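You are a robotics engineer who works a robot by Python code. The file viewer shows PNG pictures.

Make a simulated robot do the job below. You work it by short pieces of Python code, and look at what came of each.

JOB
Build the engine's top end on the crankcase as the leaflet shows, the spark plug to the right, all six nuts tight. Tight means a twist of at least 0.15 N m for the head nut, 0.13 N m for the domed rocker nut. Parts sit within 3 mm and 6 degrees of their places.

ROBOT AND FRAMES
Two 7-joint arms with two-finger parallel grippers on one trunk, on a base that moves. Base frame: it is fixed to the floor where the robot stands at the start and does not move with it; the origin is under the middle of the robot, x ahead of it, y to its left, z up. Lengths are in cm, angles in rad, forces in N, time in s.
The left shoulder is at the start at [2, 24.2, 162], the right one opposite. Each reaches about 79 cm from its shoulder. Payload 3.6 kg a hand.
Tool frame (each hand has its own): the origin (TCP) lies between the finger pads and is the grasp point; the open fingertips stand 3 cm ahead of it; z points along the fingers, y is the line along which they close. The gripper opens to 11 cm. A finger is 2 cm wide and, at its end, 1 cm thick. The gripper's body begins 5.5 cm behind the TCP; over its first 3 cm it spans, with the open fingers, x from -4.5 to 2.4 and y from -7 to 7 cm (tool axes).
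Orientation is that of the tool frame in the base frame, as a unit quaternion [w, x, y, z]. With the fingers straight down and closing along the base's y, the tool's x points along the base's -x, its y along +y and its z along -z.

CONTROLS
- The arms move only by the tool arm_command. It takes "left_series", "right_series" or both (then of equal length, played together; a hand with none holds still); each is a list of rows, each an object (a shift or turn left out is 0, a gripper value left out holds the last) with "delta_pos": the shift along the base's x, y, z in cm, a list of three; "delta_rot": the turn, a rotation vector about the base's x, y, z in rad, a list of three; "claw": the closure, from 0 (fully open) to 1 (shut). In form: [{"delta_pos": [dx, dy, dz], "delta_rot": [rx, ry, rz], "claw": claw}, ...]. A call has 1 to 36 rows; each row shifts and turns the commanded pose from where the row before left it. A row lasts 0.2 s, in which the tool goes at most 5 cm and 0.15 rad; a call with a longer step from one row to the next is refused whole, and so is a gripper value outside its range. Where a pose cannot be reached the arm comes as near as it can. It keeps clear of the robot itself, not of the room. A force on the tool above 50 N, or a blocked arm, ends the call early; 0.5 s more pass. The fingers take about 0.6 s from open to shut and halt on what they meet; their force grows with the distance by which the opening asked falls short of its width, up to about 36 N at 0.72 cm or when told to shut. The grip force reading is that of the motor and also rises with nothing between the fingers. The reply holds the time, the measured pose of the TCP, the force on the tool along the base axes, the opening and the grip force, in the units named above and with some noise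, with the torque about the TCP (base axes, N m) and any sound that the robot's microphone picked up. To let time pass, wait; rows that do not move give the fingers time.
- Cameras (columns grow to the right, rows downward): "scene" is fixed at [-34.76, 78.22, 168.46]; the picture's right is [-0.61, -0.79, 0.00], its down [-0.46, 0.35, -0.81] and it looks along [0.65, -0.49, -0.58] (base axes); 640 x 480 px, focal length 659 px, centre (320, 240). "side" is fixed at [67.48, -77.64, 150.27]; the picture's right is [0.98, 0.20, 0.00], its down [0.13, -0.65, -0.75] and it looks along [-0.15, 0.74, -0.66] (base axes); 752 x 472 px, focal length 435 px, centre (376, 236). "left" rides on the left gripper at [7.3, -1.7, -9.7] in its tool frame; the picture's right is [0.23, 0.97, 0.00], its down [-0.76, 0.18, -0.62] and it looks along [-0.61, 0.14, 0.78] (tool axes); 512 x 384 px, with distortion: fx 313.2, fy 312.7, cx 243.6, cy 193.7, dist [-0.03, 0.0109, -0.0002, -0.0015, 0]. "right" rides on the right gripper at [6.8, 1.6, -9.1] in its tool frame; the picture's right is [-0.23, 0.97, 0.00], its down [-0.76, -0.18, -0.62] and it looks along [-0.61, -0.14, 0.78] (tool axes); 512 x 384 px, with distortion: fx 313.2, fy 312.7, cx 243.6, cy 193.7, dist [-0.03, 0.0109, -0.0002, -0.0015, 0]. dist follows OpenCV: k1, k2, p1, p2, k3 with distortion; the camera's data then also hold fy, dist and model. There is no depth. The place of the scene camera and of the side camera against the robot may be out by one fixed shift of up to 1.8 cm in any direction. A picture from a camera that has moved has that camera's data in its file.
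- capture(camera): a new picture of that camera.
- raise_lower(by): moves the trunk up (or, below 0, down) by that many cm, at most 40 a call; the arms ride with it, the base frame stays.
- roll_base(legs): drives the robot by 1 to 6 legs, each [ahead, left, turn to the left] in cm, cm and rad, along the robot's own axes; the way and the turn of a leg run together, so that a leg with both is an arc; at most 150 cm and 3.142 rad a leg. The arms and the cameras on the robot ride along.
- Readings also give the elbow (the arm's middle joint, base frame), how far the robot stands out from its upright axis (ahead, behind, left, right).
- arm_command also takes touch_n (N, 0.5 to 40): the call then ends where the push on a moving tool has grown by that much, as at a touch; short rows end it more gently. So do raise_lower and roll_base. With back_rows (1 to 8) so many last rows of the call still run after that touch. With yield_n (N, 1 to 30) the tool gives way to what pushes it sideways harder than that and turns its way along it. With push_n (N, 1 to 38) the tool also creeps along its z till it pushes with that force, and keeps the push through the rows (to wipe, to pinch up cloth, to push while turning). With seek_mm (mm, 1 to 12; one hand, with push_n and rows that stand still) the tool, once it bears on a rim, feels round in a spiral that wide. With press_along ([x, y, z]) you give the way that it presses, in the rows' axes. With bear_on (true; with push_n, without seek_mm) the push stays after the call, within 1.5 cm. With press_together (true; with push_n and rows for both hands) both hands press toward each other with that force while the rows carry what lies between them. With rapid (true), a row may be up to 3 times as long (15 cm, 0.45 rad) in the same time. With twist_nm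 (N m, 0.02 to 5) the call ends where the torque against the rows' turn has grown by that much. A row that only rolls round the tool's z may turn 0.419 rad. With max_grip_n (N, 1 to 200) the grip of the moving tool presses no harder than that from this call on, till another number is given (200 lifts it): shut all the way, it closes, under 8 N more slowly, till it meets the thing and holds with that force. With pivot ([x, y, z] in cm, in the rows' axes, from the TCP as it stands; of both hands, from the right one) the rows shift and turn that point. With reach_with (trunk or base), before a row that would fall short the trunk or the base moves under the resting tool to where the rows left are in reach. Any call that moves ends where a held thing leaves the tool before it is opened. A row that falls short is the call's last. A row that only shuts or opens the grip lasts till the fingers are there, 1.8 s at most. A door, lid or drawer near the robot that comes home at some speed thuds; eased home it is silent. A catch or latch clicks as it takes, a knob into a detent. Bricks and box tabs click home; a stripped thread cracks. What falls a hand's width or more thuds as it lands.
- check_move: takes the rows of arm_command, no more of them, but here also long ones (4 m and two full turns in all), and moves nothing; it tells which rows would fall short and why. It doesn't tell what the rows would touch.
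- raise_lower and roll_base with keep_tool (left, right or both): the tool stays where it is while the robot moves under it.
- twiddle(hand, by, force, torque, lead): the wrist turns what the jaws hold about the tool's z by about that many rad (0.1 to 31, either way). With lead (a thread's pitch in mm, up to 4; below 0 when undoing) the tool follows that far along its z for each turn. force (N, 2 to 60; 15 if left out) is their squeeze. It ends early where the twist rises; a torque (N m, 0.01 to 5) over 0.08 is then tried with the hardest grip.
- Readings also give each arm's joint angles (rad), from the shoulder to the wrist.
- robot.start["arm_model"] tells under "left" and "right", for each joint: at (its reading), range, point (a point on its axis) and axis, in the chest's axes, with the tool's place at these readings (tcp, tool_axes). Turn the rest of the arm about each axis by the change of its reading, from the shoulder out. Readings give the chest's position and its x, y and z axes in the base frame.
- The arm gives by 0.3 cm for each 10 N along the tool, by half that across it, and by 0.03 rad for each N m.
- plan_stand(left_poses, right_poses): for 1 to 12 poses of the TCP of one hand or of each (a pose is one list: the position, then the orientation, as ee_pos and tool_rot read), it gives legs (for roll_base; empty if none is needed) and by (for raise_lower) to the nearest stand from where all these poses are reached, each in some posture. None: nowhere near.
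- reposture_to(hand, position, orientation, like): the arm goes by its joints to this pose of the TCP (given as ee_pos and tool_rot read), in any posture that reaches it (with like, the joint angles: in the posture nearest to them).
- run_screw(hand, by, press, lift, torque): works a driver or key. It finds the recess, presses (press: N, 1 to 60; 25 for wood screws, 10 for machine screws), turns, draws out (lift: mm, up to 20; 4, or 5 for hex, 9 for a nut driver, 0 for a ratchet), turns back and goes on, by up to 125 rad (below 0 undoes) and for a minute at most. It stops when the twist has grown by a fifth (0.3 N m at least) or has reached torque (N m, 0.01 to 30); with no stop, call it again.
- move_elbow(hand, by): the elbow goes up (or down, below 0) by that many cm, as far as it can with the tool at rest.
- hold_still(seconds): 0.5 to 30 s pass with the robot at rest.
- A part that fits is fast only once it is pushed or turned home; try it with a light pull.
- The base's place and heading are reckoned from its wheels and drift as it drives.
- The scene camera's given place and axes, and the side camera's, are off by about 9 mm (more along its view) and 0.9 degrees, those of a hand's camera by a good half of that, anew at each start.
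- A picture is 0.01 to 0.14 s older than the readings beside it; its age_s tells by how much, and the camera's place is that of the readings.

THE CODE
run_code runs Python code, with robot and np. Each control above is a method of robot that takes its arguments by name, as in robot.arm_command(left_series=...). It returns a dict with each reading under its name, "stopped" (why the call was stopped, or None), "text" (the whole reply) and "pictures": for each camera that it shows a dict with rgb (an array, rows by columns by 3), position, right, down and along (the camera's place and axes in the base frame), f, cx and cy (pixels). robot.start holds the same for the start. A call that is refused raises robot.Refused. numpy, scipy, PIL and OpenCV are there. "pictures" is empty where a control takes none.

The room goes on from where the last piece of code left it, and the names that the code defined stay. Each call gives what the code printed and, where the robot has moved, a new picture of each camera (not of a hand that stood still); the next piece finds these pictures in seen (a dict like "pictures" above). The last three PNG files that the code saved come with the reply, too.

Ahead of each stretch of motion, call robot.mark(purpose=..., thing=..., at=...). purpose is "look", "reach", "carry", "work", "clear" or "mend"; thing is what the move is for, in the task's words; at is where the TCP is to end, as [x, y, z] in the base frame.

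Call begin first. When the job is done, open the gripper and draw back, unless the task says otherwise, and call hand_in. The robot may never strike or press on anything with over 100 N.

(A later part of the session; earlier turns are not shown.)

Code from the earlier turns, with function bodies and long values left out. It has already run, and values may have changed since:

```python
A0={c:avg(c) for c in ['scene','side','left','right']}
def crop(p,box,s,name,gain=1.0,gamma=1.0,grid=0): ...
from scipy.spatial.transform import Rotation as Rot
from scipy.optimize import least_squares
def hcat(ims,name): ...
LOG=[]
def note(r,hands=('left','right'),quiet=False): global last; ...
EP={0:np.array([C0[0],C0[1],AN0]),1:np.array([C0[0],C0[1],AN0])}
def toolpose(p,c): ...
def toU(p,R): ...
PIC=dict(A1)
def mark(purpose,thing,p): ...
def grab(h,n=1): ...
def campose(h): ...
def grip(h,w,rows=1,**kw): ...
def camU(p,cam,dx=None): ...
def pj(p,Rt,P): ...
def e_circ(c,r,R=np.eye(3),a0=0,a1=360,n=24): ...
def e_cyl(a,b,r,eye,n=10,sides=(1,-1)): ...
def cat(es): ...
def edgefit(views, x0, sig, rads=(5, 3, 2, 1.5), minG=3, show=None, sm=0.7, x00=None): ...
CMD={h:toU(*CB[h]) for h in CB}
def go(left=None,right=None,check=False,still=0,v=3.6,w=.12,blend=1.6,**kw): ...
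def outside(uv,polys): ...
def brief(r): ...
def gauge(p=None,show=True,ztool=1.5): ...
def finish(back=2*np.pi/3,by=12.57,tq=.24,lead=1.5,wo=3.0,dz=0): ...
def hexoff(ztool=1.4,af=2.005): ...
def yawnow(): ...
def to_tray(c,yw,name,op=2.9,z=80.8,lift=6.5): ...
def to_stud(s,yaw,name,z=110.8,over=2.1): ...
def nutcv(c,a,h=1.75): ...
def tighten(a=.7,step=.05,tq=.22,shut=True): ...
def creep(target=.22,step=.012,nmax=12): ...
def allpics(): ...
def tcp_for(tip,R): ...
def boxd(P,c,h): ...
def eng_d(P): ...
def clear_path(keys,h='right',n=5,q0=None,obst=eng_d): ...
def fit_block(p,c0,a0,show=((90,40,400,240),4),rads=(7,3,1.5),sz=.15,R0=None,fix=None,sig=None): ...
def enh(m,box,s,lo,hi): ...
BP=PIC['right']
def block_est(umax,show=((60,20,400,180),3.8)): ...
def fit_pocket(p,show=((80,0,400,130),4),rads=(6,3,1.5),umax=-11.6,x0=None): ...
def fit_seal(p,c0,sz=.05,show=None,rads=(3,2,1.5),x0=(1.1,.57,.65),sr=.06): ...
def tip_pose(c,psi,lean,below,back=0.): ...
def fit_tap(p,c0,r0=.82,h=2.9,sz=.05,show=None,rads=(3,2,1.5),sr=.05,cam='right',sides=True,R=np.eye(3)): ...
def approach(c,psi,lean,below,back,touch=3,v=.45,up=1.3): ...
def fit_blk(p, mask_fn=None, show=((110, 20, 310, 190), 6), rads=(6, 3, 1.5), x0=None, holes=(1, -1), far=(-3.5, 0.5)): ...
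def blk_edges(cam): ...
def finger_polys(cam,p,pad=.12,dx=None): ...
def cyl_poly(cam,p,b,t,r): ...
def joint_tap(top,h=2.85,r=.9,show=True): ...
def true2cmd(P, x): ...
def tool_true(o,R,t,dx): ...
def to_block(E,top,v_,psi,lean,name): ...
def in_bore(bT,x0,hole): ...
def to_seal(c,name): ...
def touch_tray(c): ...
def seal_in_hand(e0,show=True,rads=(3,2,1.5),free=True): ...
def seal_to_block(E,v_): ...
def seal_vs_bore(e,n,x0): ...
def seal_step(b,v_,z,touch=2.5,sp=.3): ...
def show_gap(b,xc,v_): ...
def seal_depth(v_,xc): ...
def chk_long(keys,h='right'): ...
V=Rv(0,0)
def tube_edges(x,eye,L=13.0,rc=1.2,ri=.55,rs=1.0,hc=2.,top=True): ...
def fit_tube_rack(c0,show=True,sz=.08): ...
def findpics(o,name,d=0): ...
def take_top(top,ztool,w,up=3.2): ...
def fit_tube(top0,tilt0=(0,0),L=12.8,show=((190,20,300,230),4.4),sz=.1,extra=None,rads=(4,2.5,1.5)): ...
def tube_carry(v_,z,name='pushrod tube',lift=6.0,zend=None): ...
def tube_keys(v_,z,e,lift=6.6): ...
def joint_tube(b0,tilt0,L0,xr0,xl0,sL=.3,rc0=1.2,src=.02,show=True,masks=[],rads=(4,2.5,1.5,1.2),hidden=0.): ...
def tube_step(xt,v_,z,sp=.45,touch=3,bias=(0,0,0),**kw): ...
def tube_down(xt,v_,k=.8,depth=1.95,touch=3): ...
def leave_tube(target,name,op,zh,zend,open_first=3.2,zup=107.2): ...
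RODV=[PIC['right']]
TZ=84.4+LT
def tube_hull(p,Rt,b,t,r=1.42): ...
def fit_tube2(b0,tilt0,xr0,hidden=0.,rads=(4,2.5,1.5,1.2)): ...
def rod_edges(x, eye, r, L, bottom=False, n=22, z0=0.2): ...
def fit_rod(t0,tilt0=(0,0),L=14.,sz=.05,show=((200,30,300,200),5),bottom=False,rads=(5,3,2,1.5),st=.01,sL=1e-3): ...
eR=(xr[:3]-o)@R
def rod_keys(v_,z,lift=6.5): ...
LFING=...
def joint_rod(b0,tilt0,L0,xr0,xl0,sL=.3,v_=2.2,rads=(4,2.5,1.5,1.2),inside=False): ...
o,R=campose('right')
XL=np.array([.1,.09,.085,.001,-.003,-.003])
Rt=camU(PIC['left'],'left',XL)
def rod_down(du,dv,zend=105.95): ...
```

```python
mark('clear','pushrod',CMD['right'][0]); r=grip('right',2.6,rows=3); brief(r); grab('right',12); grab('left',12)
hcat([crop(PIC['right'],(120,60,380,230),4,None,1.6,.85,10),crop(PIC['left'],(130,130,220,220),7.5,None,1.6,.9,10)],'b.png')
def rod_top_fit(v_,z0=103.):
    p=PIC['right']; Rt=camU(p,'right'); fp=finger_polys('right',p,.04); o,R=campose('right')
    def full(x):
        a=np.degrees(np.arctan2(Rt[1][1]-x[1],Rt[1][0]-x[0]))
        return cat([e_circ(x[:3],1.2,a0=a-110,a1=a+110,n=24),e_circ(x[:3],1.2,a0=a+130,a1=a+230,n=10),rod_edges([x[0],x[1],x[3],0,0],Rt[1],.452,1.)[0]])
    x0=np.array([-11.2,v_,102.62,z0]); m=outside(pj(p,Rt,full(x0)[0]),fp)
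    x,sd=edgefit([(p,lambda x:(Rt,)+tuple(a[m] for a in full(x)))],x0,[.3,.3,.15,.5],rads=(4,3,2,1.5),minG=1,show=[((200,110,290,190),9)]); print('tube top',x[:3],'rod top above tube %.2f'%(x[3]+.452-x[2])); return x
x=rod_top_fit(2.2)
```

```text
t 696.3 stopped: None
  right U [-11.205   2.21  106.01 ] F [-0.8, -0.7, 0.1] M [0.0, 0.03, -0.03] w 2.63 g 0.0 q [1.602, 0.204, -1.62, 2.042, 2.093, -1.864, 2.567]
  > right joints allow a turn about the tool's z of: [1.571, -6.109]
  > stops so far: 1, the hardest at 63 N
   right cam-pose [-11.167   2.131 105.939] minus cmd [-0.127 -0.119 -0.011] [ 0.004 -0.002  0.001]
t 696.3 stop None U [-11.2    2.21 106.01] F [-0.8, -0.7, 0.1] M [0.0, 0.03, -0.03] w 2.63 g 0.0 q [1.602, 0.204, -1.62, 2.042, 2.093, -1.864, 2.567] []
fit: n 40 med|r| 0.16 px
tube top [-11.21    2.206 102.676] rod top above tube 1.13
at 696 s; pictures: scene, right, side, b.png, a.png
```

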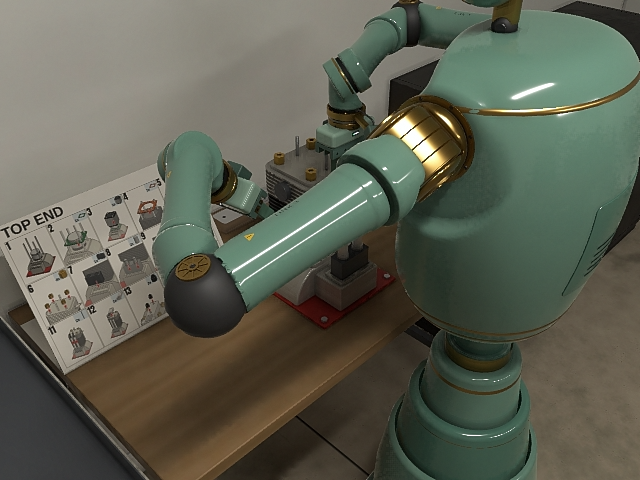

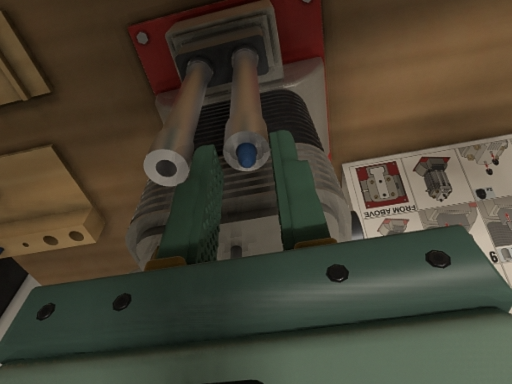

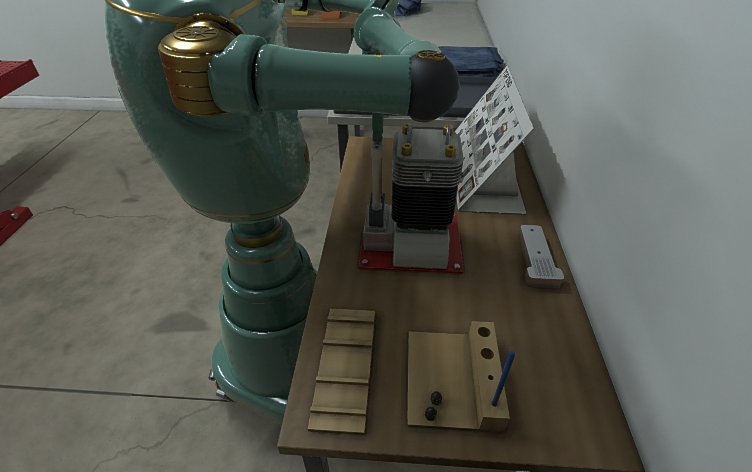

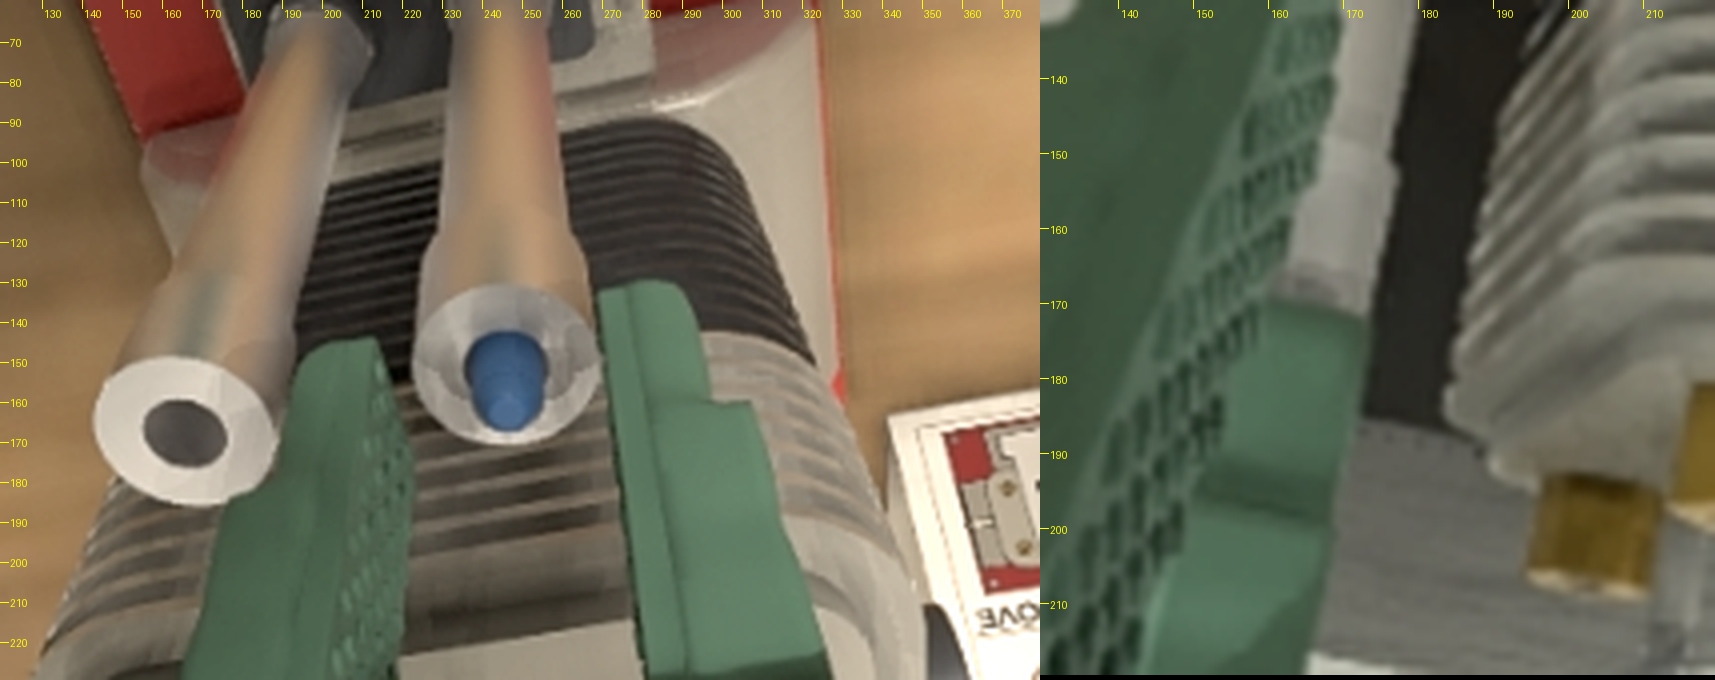

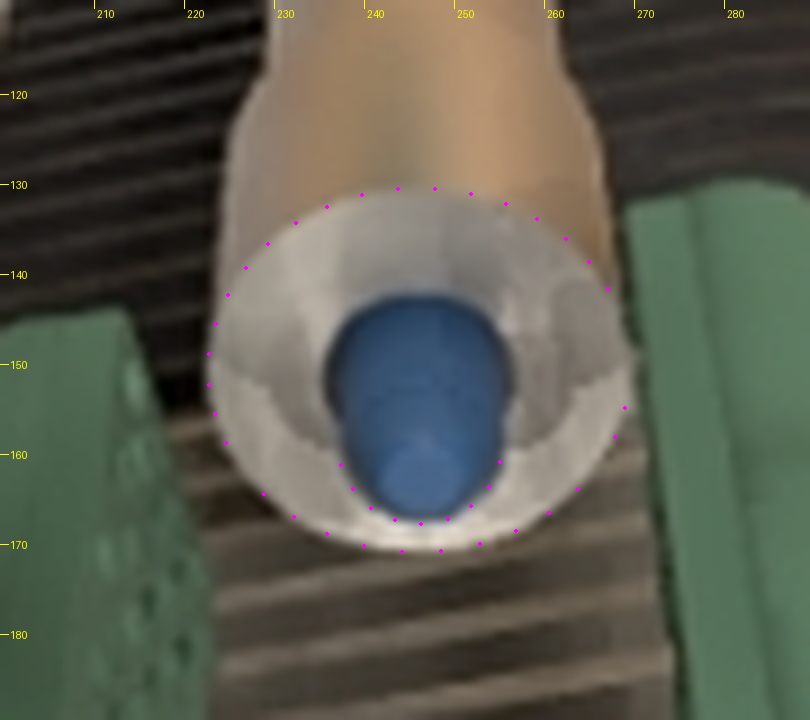

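```python
p0,R0=CMD['right']
keys=[([p0[0],p0[1],107.4],R0,None,1.5),([p0[0],p0[1],108.6],R0,None,2.),([-11,-7,109],V,2.6),([-8.3,-15,108.3],V),([-2,-26,106],V),([7,-43,102],V),([12.3,-47.4,100.2],V),([12.3,-47.4,99.2],V,None,1.6)]
clear_path(keys); r=go(right=keys,check=True)
if 'every row' in r['text']:
    mark('reach','pushrod',[12.3,-47.45,95.8]); r=go(right=keys,still=2,v=3.4); grab('right',12); grab('left',12); brief(r)
    xr=fit_rod([12.25,-47.42,94.38]); crop(PIC['left'],(130,130,220,220),7.5,'b.png',1.6,.9,10)
```

```text
[-11.    2.2 107.4] e 0.00 [ 1.64  0.2  -1.6   2.04  2.15 -1.87  2.57] el [ -3. -25. 127.] room fore/wrist/body/cam [14.7 14.   5.8 14.7]
[-11.    2.2 108.6] e 0.00 [ 1.67  0.2  -1.59  2.04  2.19 -1.88  2.57] el [ -3. -25. 128.] room fore/wrist/body/cam [16.  15.4  7.1 15.5]
[-11.  -7. 109.] e 0.00 [ 1.68  0.52 -1.58  2.3   2.2  -1.89  2.53] el [ -4. -35. 128.] room fore/wrist/body/cam [17.1 16.3  8.1 15.8]
[ -8.3 -15.  108.3] e 0.00 [ 1.62  0.83 -1.55  2.37  2.18 -1.93  2.3 ] el [ -8. -44. 127.] room fore/wrist/body/cam [18.7 17.8  8.1 16. ]
[ -2. -26. 106.] e 0.00 [ 1.48  1.17 -1.47  2.22  2.1  -1.9   1.79] el [-16. -52. 125.] room fore/wrist/body/cam [20.6 19.7  9.7 16.3]
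[  7. -43. 102.] e 0.00 [ 1.35  1.31 -1.41  1.67  2.02 -1.74  1.03] el [-20. -54. 125.] room fore/wrist/body/cam [24.8 23.9 14.4 20.1]
[ 12.3 -47.4 100.2] e 0.00 [ 1.34  1.17 -1.39  1.29  2.01 -1.72  0.77] el [-16. -52. 123.] room fore/wrist/body/cam [33.7 32.8 25.9 29.5]
[ 12.3 -47.4  99.2] e 0.00 [ 1.32  1.16 -1.39  1.27  2.   -1.69  0.76] el [-16. -51. 123.] room fore/wrist/body/cam [36.4 35.6 29.8 32.4]
20 rows: every row is in reach
t 701.1 stopped: None
  right U [ 12.302 -47.413  99.05 ] F [-0.3, -0.2, -0.3] M [-0.01, -0.02, 0.02] w 2.63 g 0.0 q [1.286, 1.162, -1.36, 1.278, 1.988, -1.693, 0.754]
  > right joints allow a turn about the tool's z of: [2.269, -3.84]
  > stops so far: 1, the hardest at 63 N
   right cam-pose [ 12.286 -47.603  99.172] minus cmd [-0.014 -0.203 -0.028] [ 0.004 -0.001  0.002]
t 701.1 stop None U [ 12.3  -47.41  99.05] F [-0.3, -0.2, -0.3] M [-0.01, -0.02, 0.02] w 2.63 g 0.0 q [1.286, 1.162, -1.36, 1.278, 1.988, -1.693, 0.754] []
fit: n 69 med|r| 0.15 px
ball [ 12.193 -47.443  94.38 ] in tool [0.098 0.141 4.792] tilt [-0.003 -0.011] L 14.000000000762084 sd [0.03  0.008 0.048 0.002 0.009 0.001]
at 701 s; pictures: scene, right, side, a.png, b.png
```

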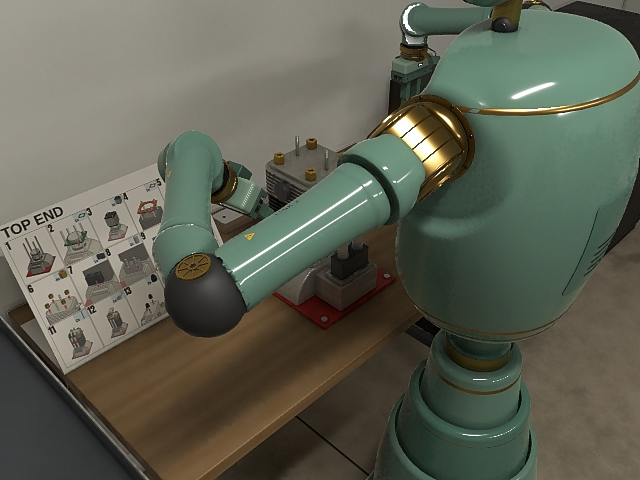

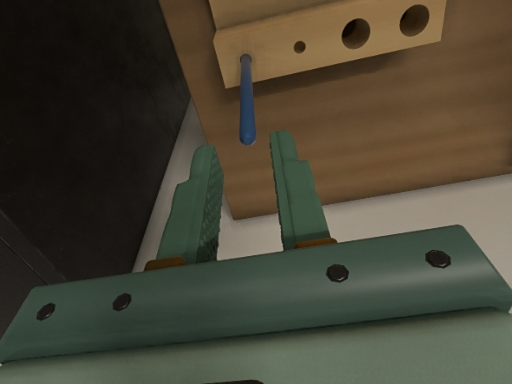

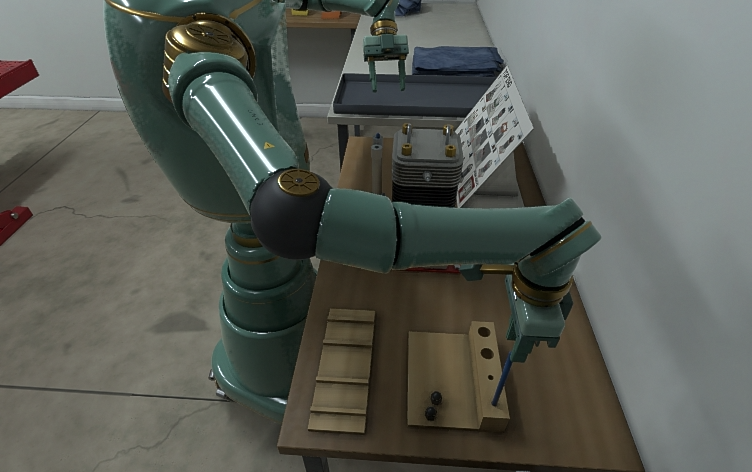

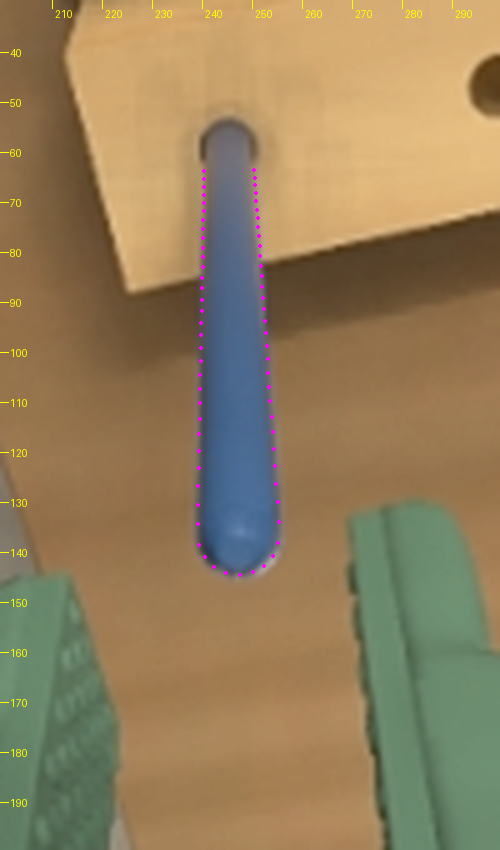

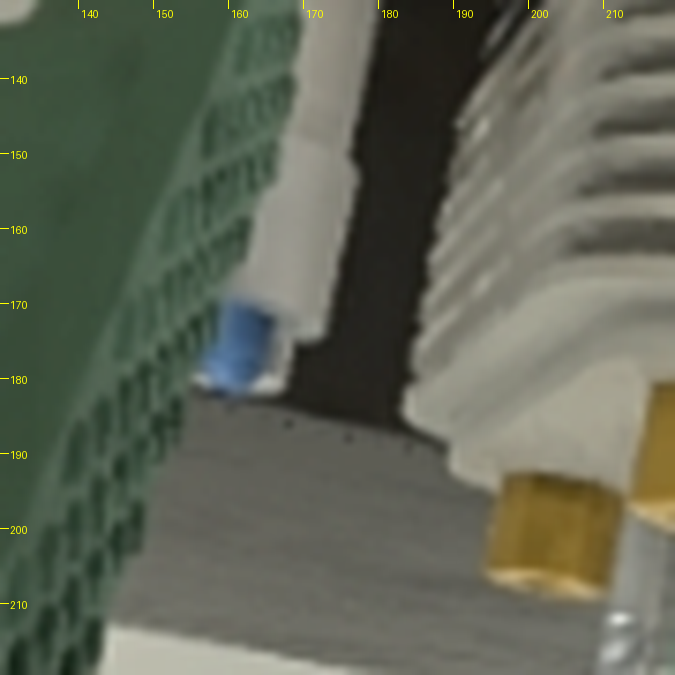

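```python
r=take_top(xr[:3]+[.05,0,0],1.3,0,up=2.6)
xr=fit_rod(xr[:3],xr[3:5],show=None); o,R=campose('right'); e=(xr[:3]-o)@R
if abs(e[0])<.25 and abs(e[1])<.2 and abs(e[2]-1.35)<.3 and not r['stopped']:
    r=grip('right',.55,rows=2); brief(r); grab('right',10)
    xr=fit_rod(xr[:3],xr[3:5],show=None); o,R=campose('right'); eR=(xr[:3]-o)@R
    keys=rod_keys(-2.15,124.75+eR[2]-1.46); keys[-1][0][0]=-11.06+eR[0]; clear_path(keys); r=go(right=keys,check=True)
    if 'every row' in r['text'] and last['right_gripper_width']>.75:
        mark('carry','pushrod',[-11.2,-2.2,105.9]); r=go(right=keys,still=3,v=3.2); grab('right',16); grab('left',16); brief(r)
        hcat([crop(PIC['right'],(210,0,310,100),8,None,1.6,.85,10),crop(PIC['left'],(130,150,200,230),10,None,1.6,.9,10)],'a.png')
```

```text
move [-0.044  0.155 -3.492]
t 703.0 stopped: None
  right U [ 12.044 -47.228  95.65 ] F [0.4, 0.9, 0.5] M [0.02, 0.02, 0.01] w 2.63 g 0.1 q [1.218, 1.133, -1.361, 1.237, 1.937, -1.597, 0.705]
  > right joints allow a turn about the tool's z of: [2.269, -3.665]
  > stops so far: 1, the hardest at 63 N
   right cam-pose [ 12.251 -47.414  95.682] minus cmd [-0.005 -0.169 -0.026] [ 0.002 -0.002  0.   ]
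fit: n 69 med|r| 0.13 px
ball [ 12.212 -47.402  94.365] in tool [0.042 0.009 1.317] tilt [-0.008 -0.022] L 14.000000000291918 sd [0.038 0.01  0.048 0.002 0.009 0.001]
t 703.9 stopped: None
  right U [ 12.261 -47.337  95.73 ] F [0.4, -0.4, 0.4] M [-0.01, -0.05, -0.01] w 0.81 g 24.4 q [1.22, 1.133, -1.363, 1.239, 1.937, -1.599, 0.71]
  > right joints allow a turn about the tool's z of: [2.269, -3.665]
  > stops so far: 1, the hardest at 63 N
   right cam-pose [ 12.137 -47.347  95.781] minus cmd [-0.119 -0.102  0.073] [ 0.001 -0.002  0.002]
t 703.9 stop None U [ 12.26 -47.34  95.73] F [0.4, -0.4, 0.4] M [-0.01, -0.05, -0.01] w 0.81 g 24.4 q [1.22, 1.133, -1.363, 1.239, 1.937, -1.599, 0.71] []
fit: n 48 med|r| 0.10 px
ball [ 12.121 -47.341  94.367] in tool [0.019 0.004 1.414] tilt [-0.008 -0.022] L 13.999999999994644 sd [0.038 0.014 0.047 0.002 0.007 0.001]
[ 12.3 -47.2  98.6] e 0.00 [ 1.28  1.15 -1.36  1.27  1.98 -1.69  0.76] el [-16. -51. 123.] room fore/wrist/body/cam [35.1 34.3 29.3 31.6]
[ 12.3 -47.2 102.2] e 0.00 [ 1.35  1.17 -1.35  1.31  2.03 -1.79  0.82] el [-16. -52. 124.] room fore/wrist/body/cam [36.3 35.6 29.6 32.3]
[  8.  -39.1 110.7] e 0.00 [ 1.55  1.24 -1.38  1.7   2.24 -2.06  1.29] el [-17. -53. 127.] room fore/wrist/body/cam [35.9 35.  25.7 29.9]
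[ -2.  -23.5 120.7] e 0.00 [ 1.95  1.05 -1.5   2.13  2.66 -2.21  2.04] el [-13. -49. 133.] room fore/wrist/body/cam [34.7 33.8 24.  28.5]
[ -8.8 -14.  125. ] e 0.00 [ 2.21  0.76 -1.58  2.2   2.78 -2.    2.25] el [-11. -43. 141.] room fore/wrist/body/cam [34.8 33.9 24.  28.5]
[-11.1  -7.2 125.5] e 0.00 [ 2.22  0.52 -1.56  2.13  2.76 -1.9   2.35] el [ -9. -36. 143.] room fore/wrist/body/cam [34.2 33.3 24.  29.7]
[-11.   -2.2 124.7] e 0.00 [ 2.19  0.36 -1.56  2.02  2.71 -1.85  2.37] el [ -7. -31. 143.] room fore/wrist/body/cam [32.8 31.9 23.5 28.6]
25 rows: every row is in reach
t 709.8 stopped: None
  right U [-11.332  -2.171 124.71 ] F [0.5, 0.1, -0.1] M [-0.01, 0.01, 0.01] w 0.81 g 24.8 q [2.105, 0.356, -1.47, 2.033, 2.705, -1.953, 2.48]
  > right joints allow a turn about the tool's z of: [1.047, -5.934]
  > stops so far: 1, the hardest at 63 N
   right cam-pose [-11.224  -2.305 124.628] minus cmd [-0.183 -0.155 -0.075] [ 0.002 -0.002  0.001]
t 709.8 stop None U [-11.33  -2.17 124.71] F [0.5, 0.1, -0.1] M [-0.01, 0.01, 0.01] w 0.81 g 24.8 q [2.105, 0.356, -1.47, 2.033, 2.705, -1.953, 2.48] []
at 710 s; pictures: scene, right, side, a.png
```

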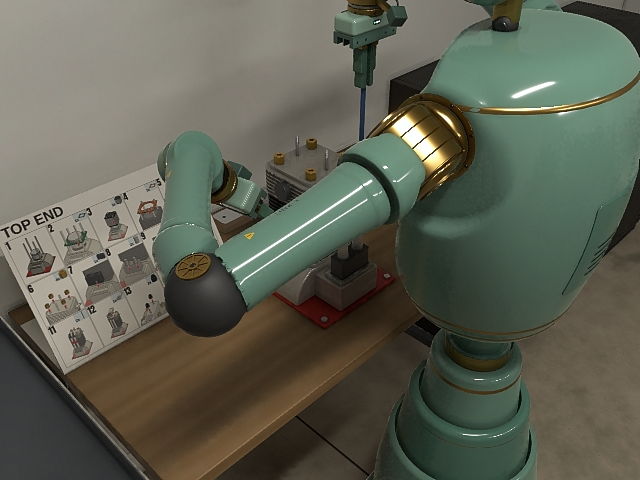

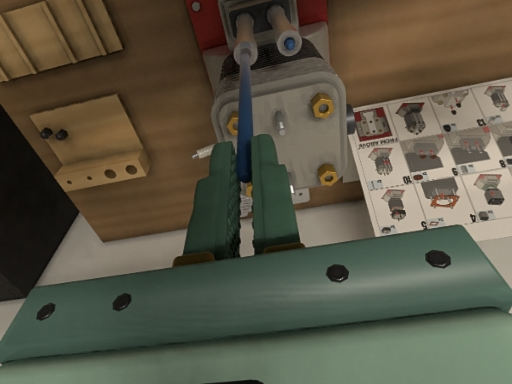

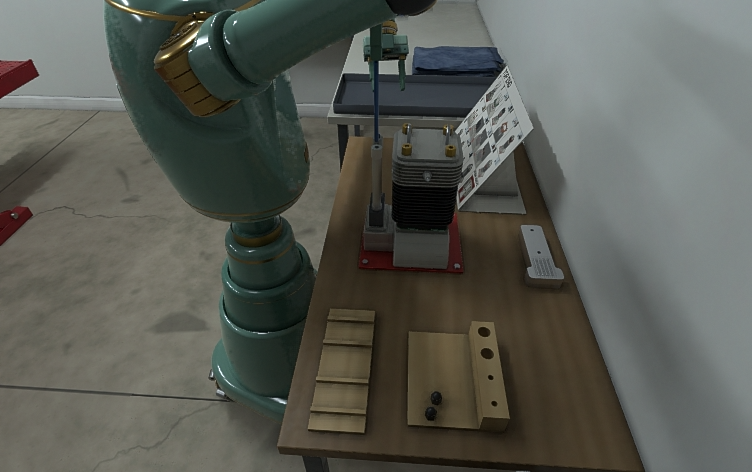

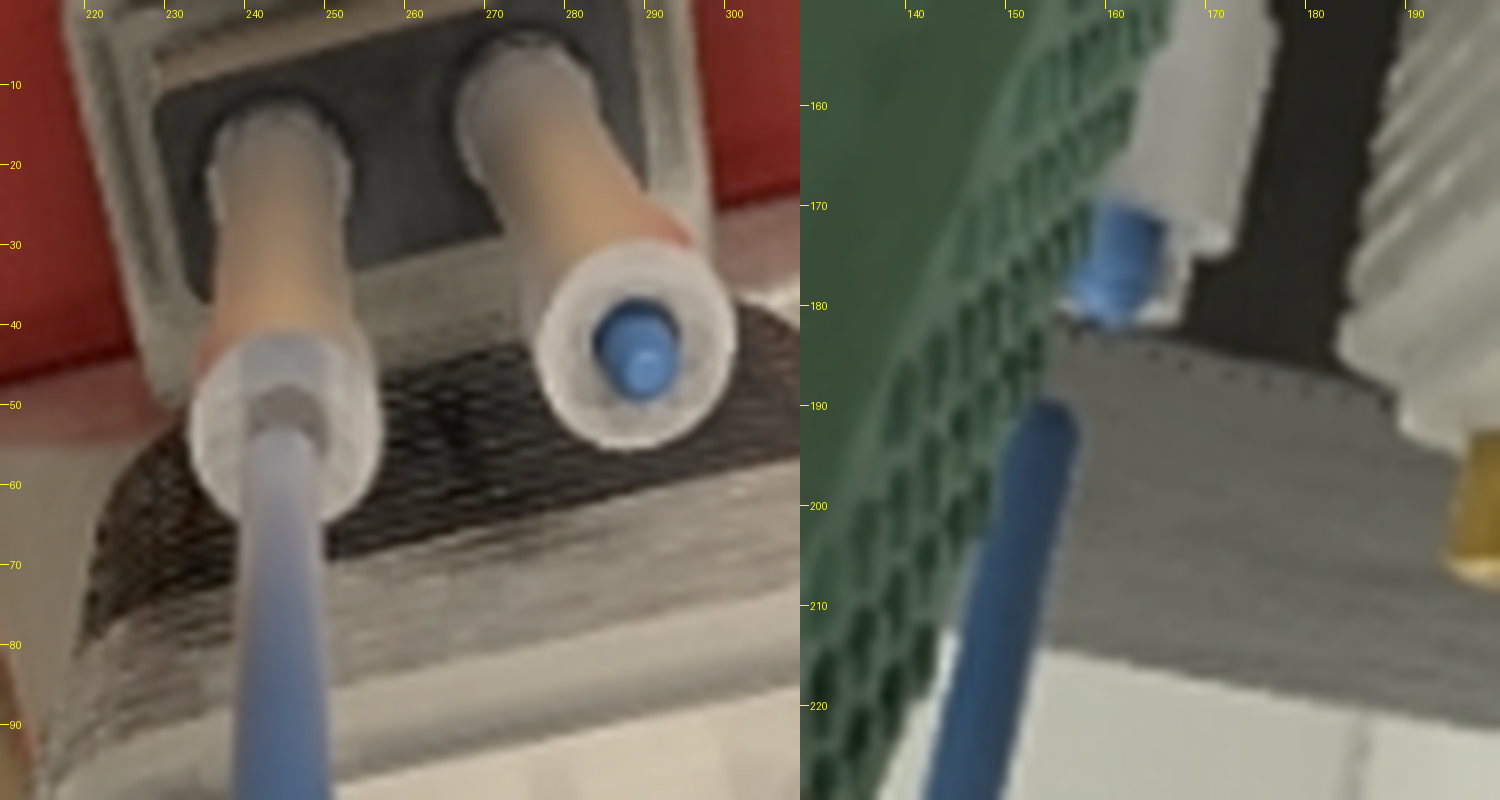

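```python
r=rod_down(.13,.05)
if not r['stopped']:
    mark('clear','pushrod',CMD['right'][0]); r=grip('right',2.6,rows=3); brief(r); grab('right',12); grab('left',12)
    hcat([crop(PIC['right'],(170,60,400,230),4,None,1.6,.85,10),crop(PIC['left'],(130,130,220,220),7.5,None,1.6,.9,10)],'b.png')
    x=rod_top_fit(-2.2,103.3)
```

```text
t 718.6 stopped: None
  right U [-11.128  -2.228 105.88 ] F [0.9, 0.2, -0.1] M [-0.04, -0.01, -0.01] w 0.81 g 24.8 q [1.655, 0.346, -1.676, 2.175, 2.07, -1.784, 2.522]
  > right joints allow a turn about the tool's z of: [0.524, -6.109]
  > stops so far: 1, the hardest at 63 N
   right cam-pose [-11.031  -2.187 105.878] minus cmd [-0.12  -0.087 -0.072] [ 0.003 -0.     0.   ]
t 718.6 stop None U [-11.13  -2.23 105.88] F [0.9, 0.2, -0.1] M [-0.04, -0.01, -0.01] w 0.81 g 24.8 q [1.655, 0.346, -1.676, 2.175, 2.07, -1.784, 2.522] []
t 719.6 stopped: None
  right U [-11.161  -2.174 105.88 ] F [-0.8, -0.5, -0.4] M [-0.02, 0.01, -0.02] w 2.6 g 0.0 q [1.656, 0.344, -1.677, 2.175, 2.072, -1.784, 2.522]
  > right joints allow a turn about the tool's z of: [0.524, -6.109]
  > stops so far: 1, the hardest at 63 N
   right cam-pose [-11.058  -2.146 105.876] minus cmd [-0.147 -0.046 -0.074] [ 0.002  0.    -0.   ]
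t 719.6 stop None U [-11.16  -2.17 105.88] F [-0.8, -0.5, -0.4] M [-0.02, 0.01, -0.02] w 2.6 g 0.0 q [1.656, 0.344, -1.677, 2.175, 2.072, -1.784, 2.522] []
fit: n 41 med|r| 0.13 px
tube top [-11.06   -2.054 102.555] rod top above tube 1.43
at 720 s; pictures: scene, right, side, b.png, a.png
```

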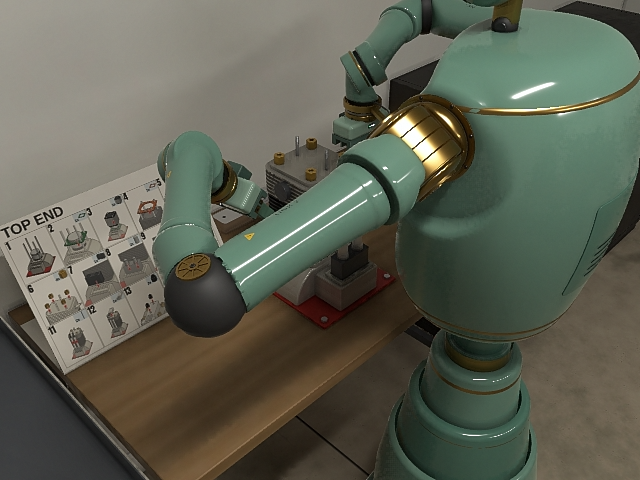

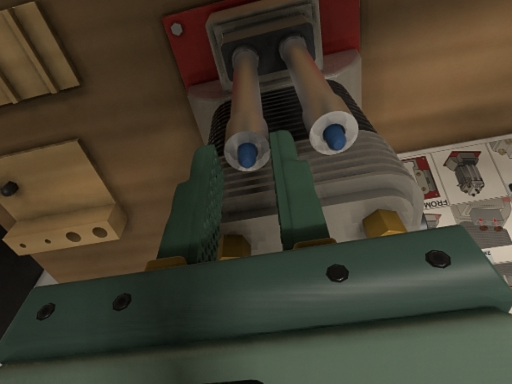

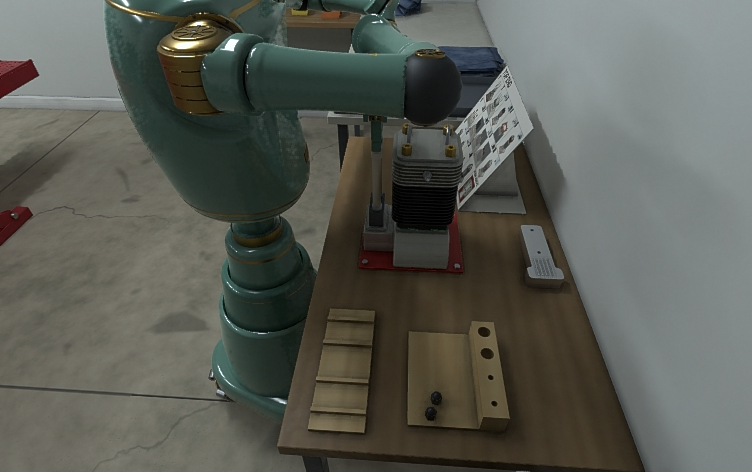

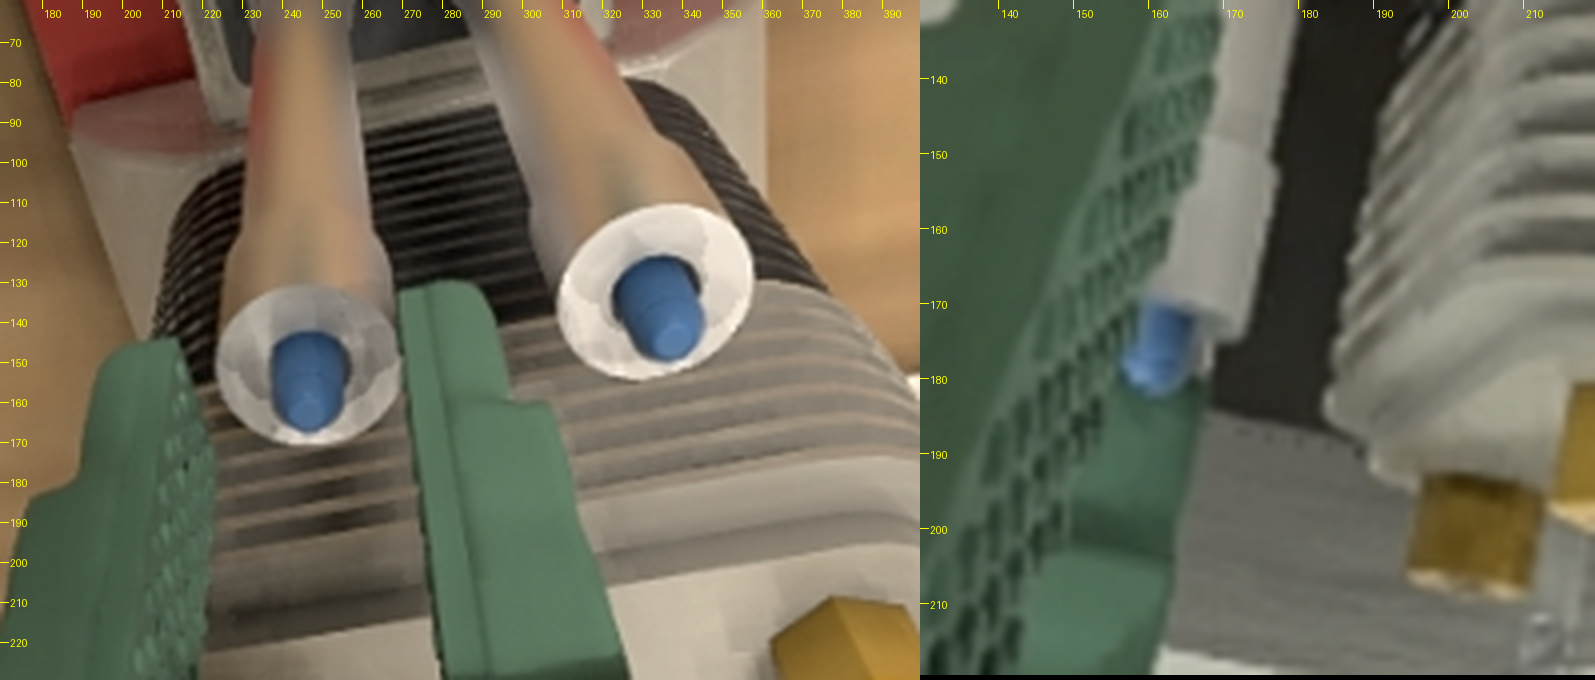

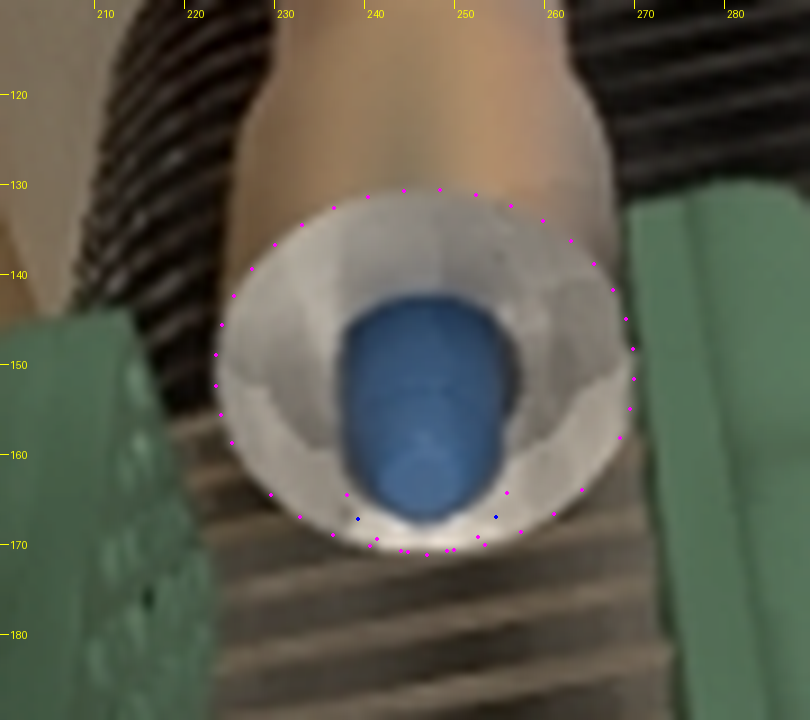

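```python
print(EP)
prev=None
for r_ in LOG:
    if 'robot x, y, heading' in r_:
        k=(tuple(np.round(r_['robot x, y, heading'],1)),round(r_['chest position'][2]/4))
        if k!=prev: print(round(r_['time']),r_['robot x, y, heading'],r_['chest position'],r_['stands out'])
        prev=k
print(toU(*toolpose(BP,'right')),BP.get('ep'))
```

```text
{0: array([60.627,  7.502,  0.131]), 1: array([60.769,  7.443,  0.13 ]), 2: array([60.835,  7.441,  0.127]), 3: array([60.831,  7.098,  0.129]), 4: array([60.838,  7.263,  0.132])}
3 [19.44, -1.37, 0.395] [19.55, -1.38, 161.99] [46.3, 30.1, 30.1, 42.0]
16 [19.41, -1.37, 0.395] [22.18, -0.09, 127.1] [43.7, 30.1, 30.4, 41.7]
155 [16.34, 24.27, 0.082] [19.01, 24.66, 126.93] [43.5, 31.5, 57.4, 45.4]
159 [16.34, 24.23, 0.082] [19.15, 24.6, 126.9] [39.0, 31.5, 56.0, 29.5]
177 [16.34, 24.23, 0.082] [16.93, 24.51, 141.04] [41.2, 31.5, 48.7, 32.0]
190 [19.65, 2.98, -0.169] [20.76, 3.1, 141.06] [48.4, 30.4, 51.2, 30.7]
208 [19.68, -1.13, 0.27] [20.38, -0.84, 141.15] [41.2, 29.6, 60.5, 60.3]
210 [19.67, -1.12, 0.27] [22.34, -0.38, 128.3] [41.1, 29.6, 61.0, 60.9]
(array([ 16.124, -10.912,  83.431]), array([[-0.949, -0.208,  0.236],
       [-0.201,  0.978,  0.055],
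       [-0.242,  0.005, -0.97 ]])) 4
at 720 s; pictures: none, as the robot has not moved
```

```python
grab('side',16)
hcat([crop(PIC['side'],(500,205,590,305),8,None,1.4,.9,10),crop(BP,(150,140,400,290),4,None,1.4,.9,10)],'a.png')
hcat([crop(A0['scene'],(195,180,310,250),8,None,1.3,.9,10),crop(RODV[0],(440,110,512,230),6,None,1.3,.9,10)],'b.png')
```

```text
at 720 s; pictures: a.png, b.png
```

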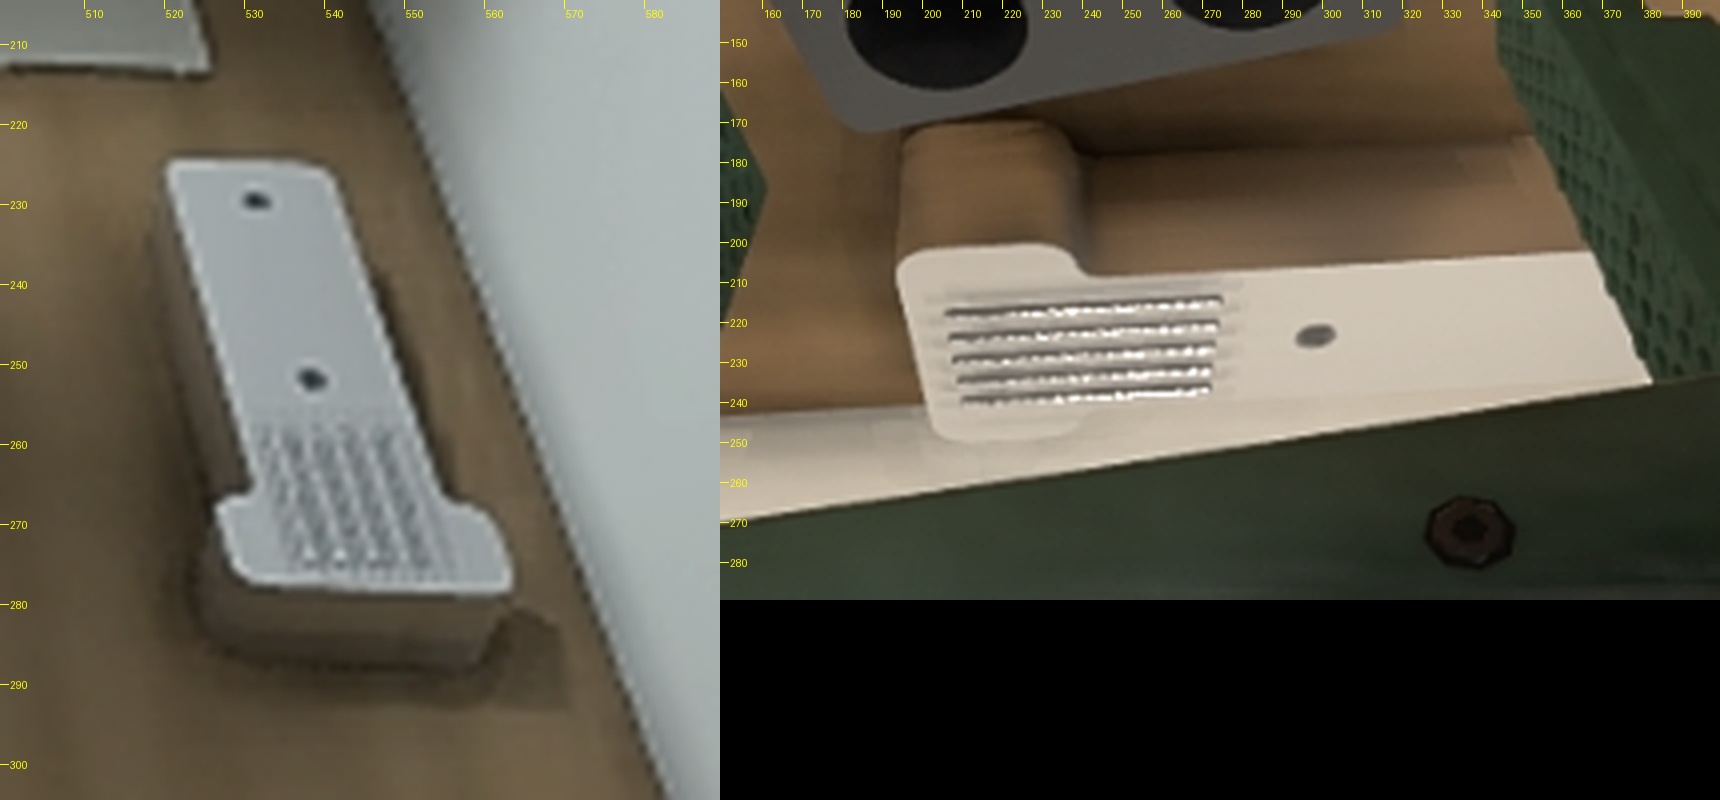

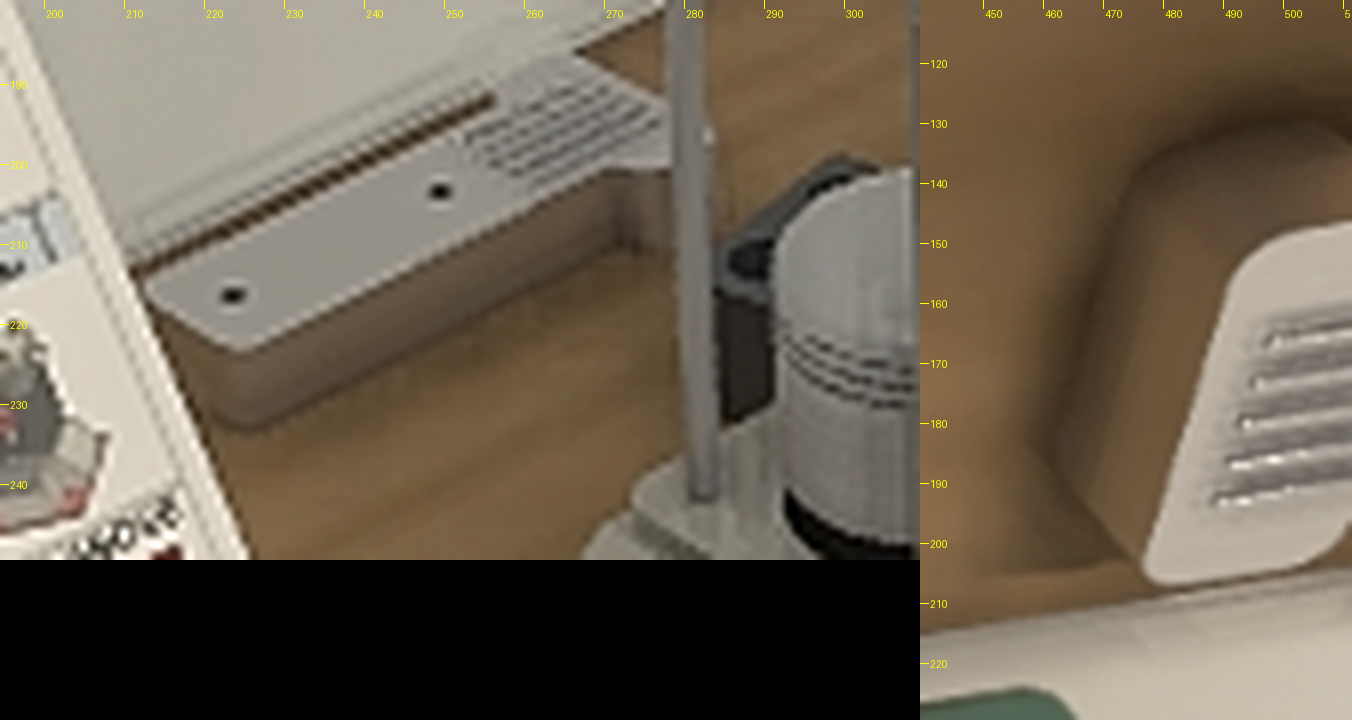

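```python
def onzU(p,cam,uv,z,ep=None):
    q=dict(p); 
    if ep is not None: q['ep']=ep
    R,t=camU(q,cam); 
    s=least_squares(lambda x:pj(p,(R,t),np.array([[x[0],x[1],z]]))[0]-uv,[25,0.]); return np.round(s.x,2)
sd_=PIC['side']
for n,uv in dict(farL=(519.7,224.2),farR=(541.5,224.6),neckL=(531,265.5),neckR=(554.5,266),wideL1=(526,266.3),wideR1=(560.5,267),wideL2=(529,277.3),wideR2=(564.5,278.6),h1=(538.4,251.9),h2=(531.5,229.5)).items(): print(n,onzU(sd_,'side',uv,77.05))
print('edge',onzU(sd_,'side',(545.5,205),74),onzU(sd_,'side',(583.5,304),74),'stand',onzU(sd_,'side',(525.5,213),74.3))
for n,uv in dict(a=(193,202.5),b=(237,199.5),neck=(240,208),side=(366,202.3),c=(203,250),h1=(298,223.5)).items(): print('BP',n,onzU(BP,'right',uv,77.05))
crop(PIC['side'],(440,0,752,472),2.2,'a.png',1.2,1,20)
crop(PIC['scene'],(0,0,420,330),2.4,'b.png',1.2,1,20)
```

```text
farL [26.29  4.45]
farR [31.98  4.65]
neckL [ 26.23 -10.9 ]
neckR [ 31.73 -10.7 ]
wideL1 [ 25.   -11.24]
wideR1 [ 33.07 -10.95]
wideL2 [ 25.01 -14.81]
wideR2 [ 33.05 -14.69]
h1 [28.96 -6.02]
h2 [28.96  2.47]
edge [36.58 17.49] [ 36.91 -19.41] stand [29.98 12.95]
BP a [ 25.33 -14.66]
BP b [ 25.21 -11.2 ]
BP neck [ 26.39 -10.98]
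BP side [26.46 -0.48]
BP c [ 33.29 -14.74]
BP h1 [29.23 -5.83]
at 720 s; pictures: a.png, b.png
```

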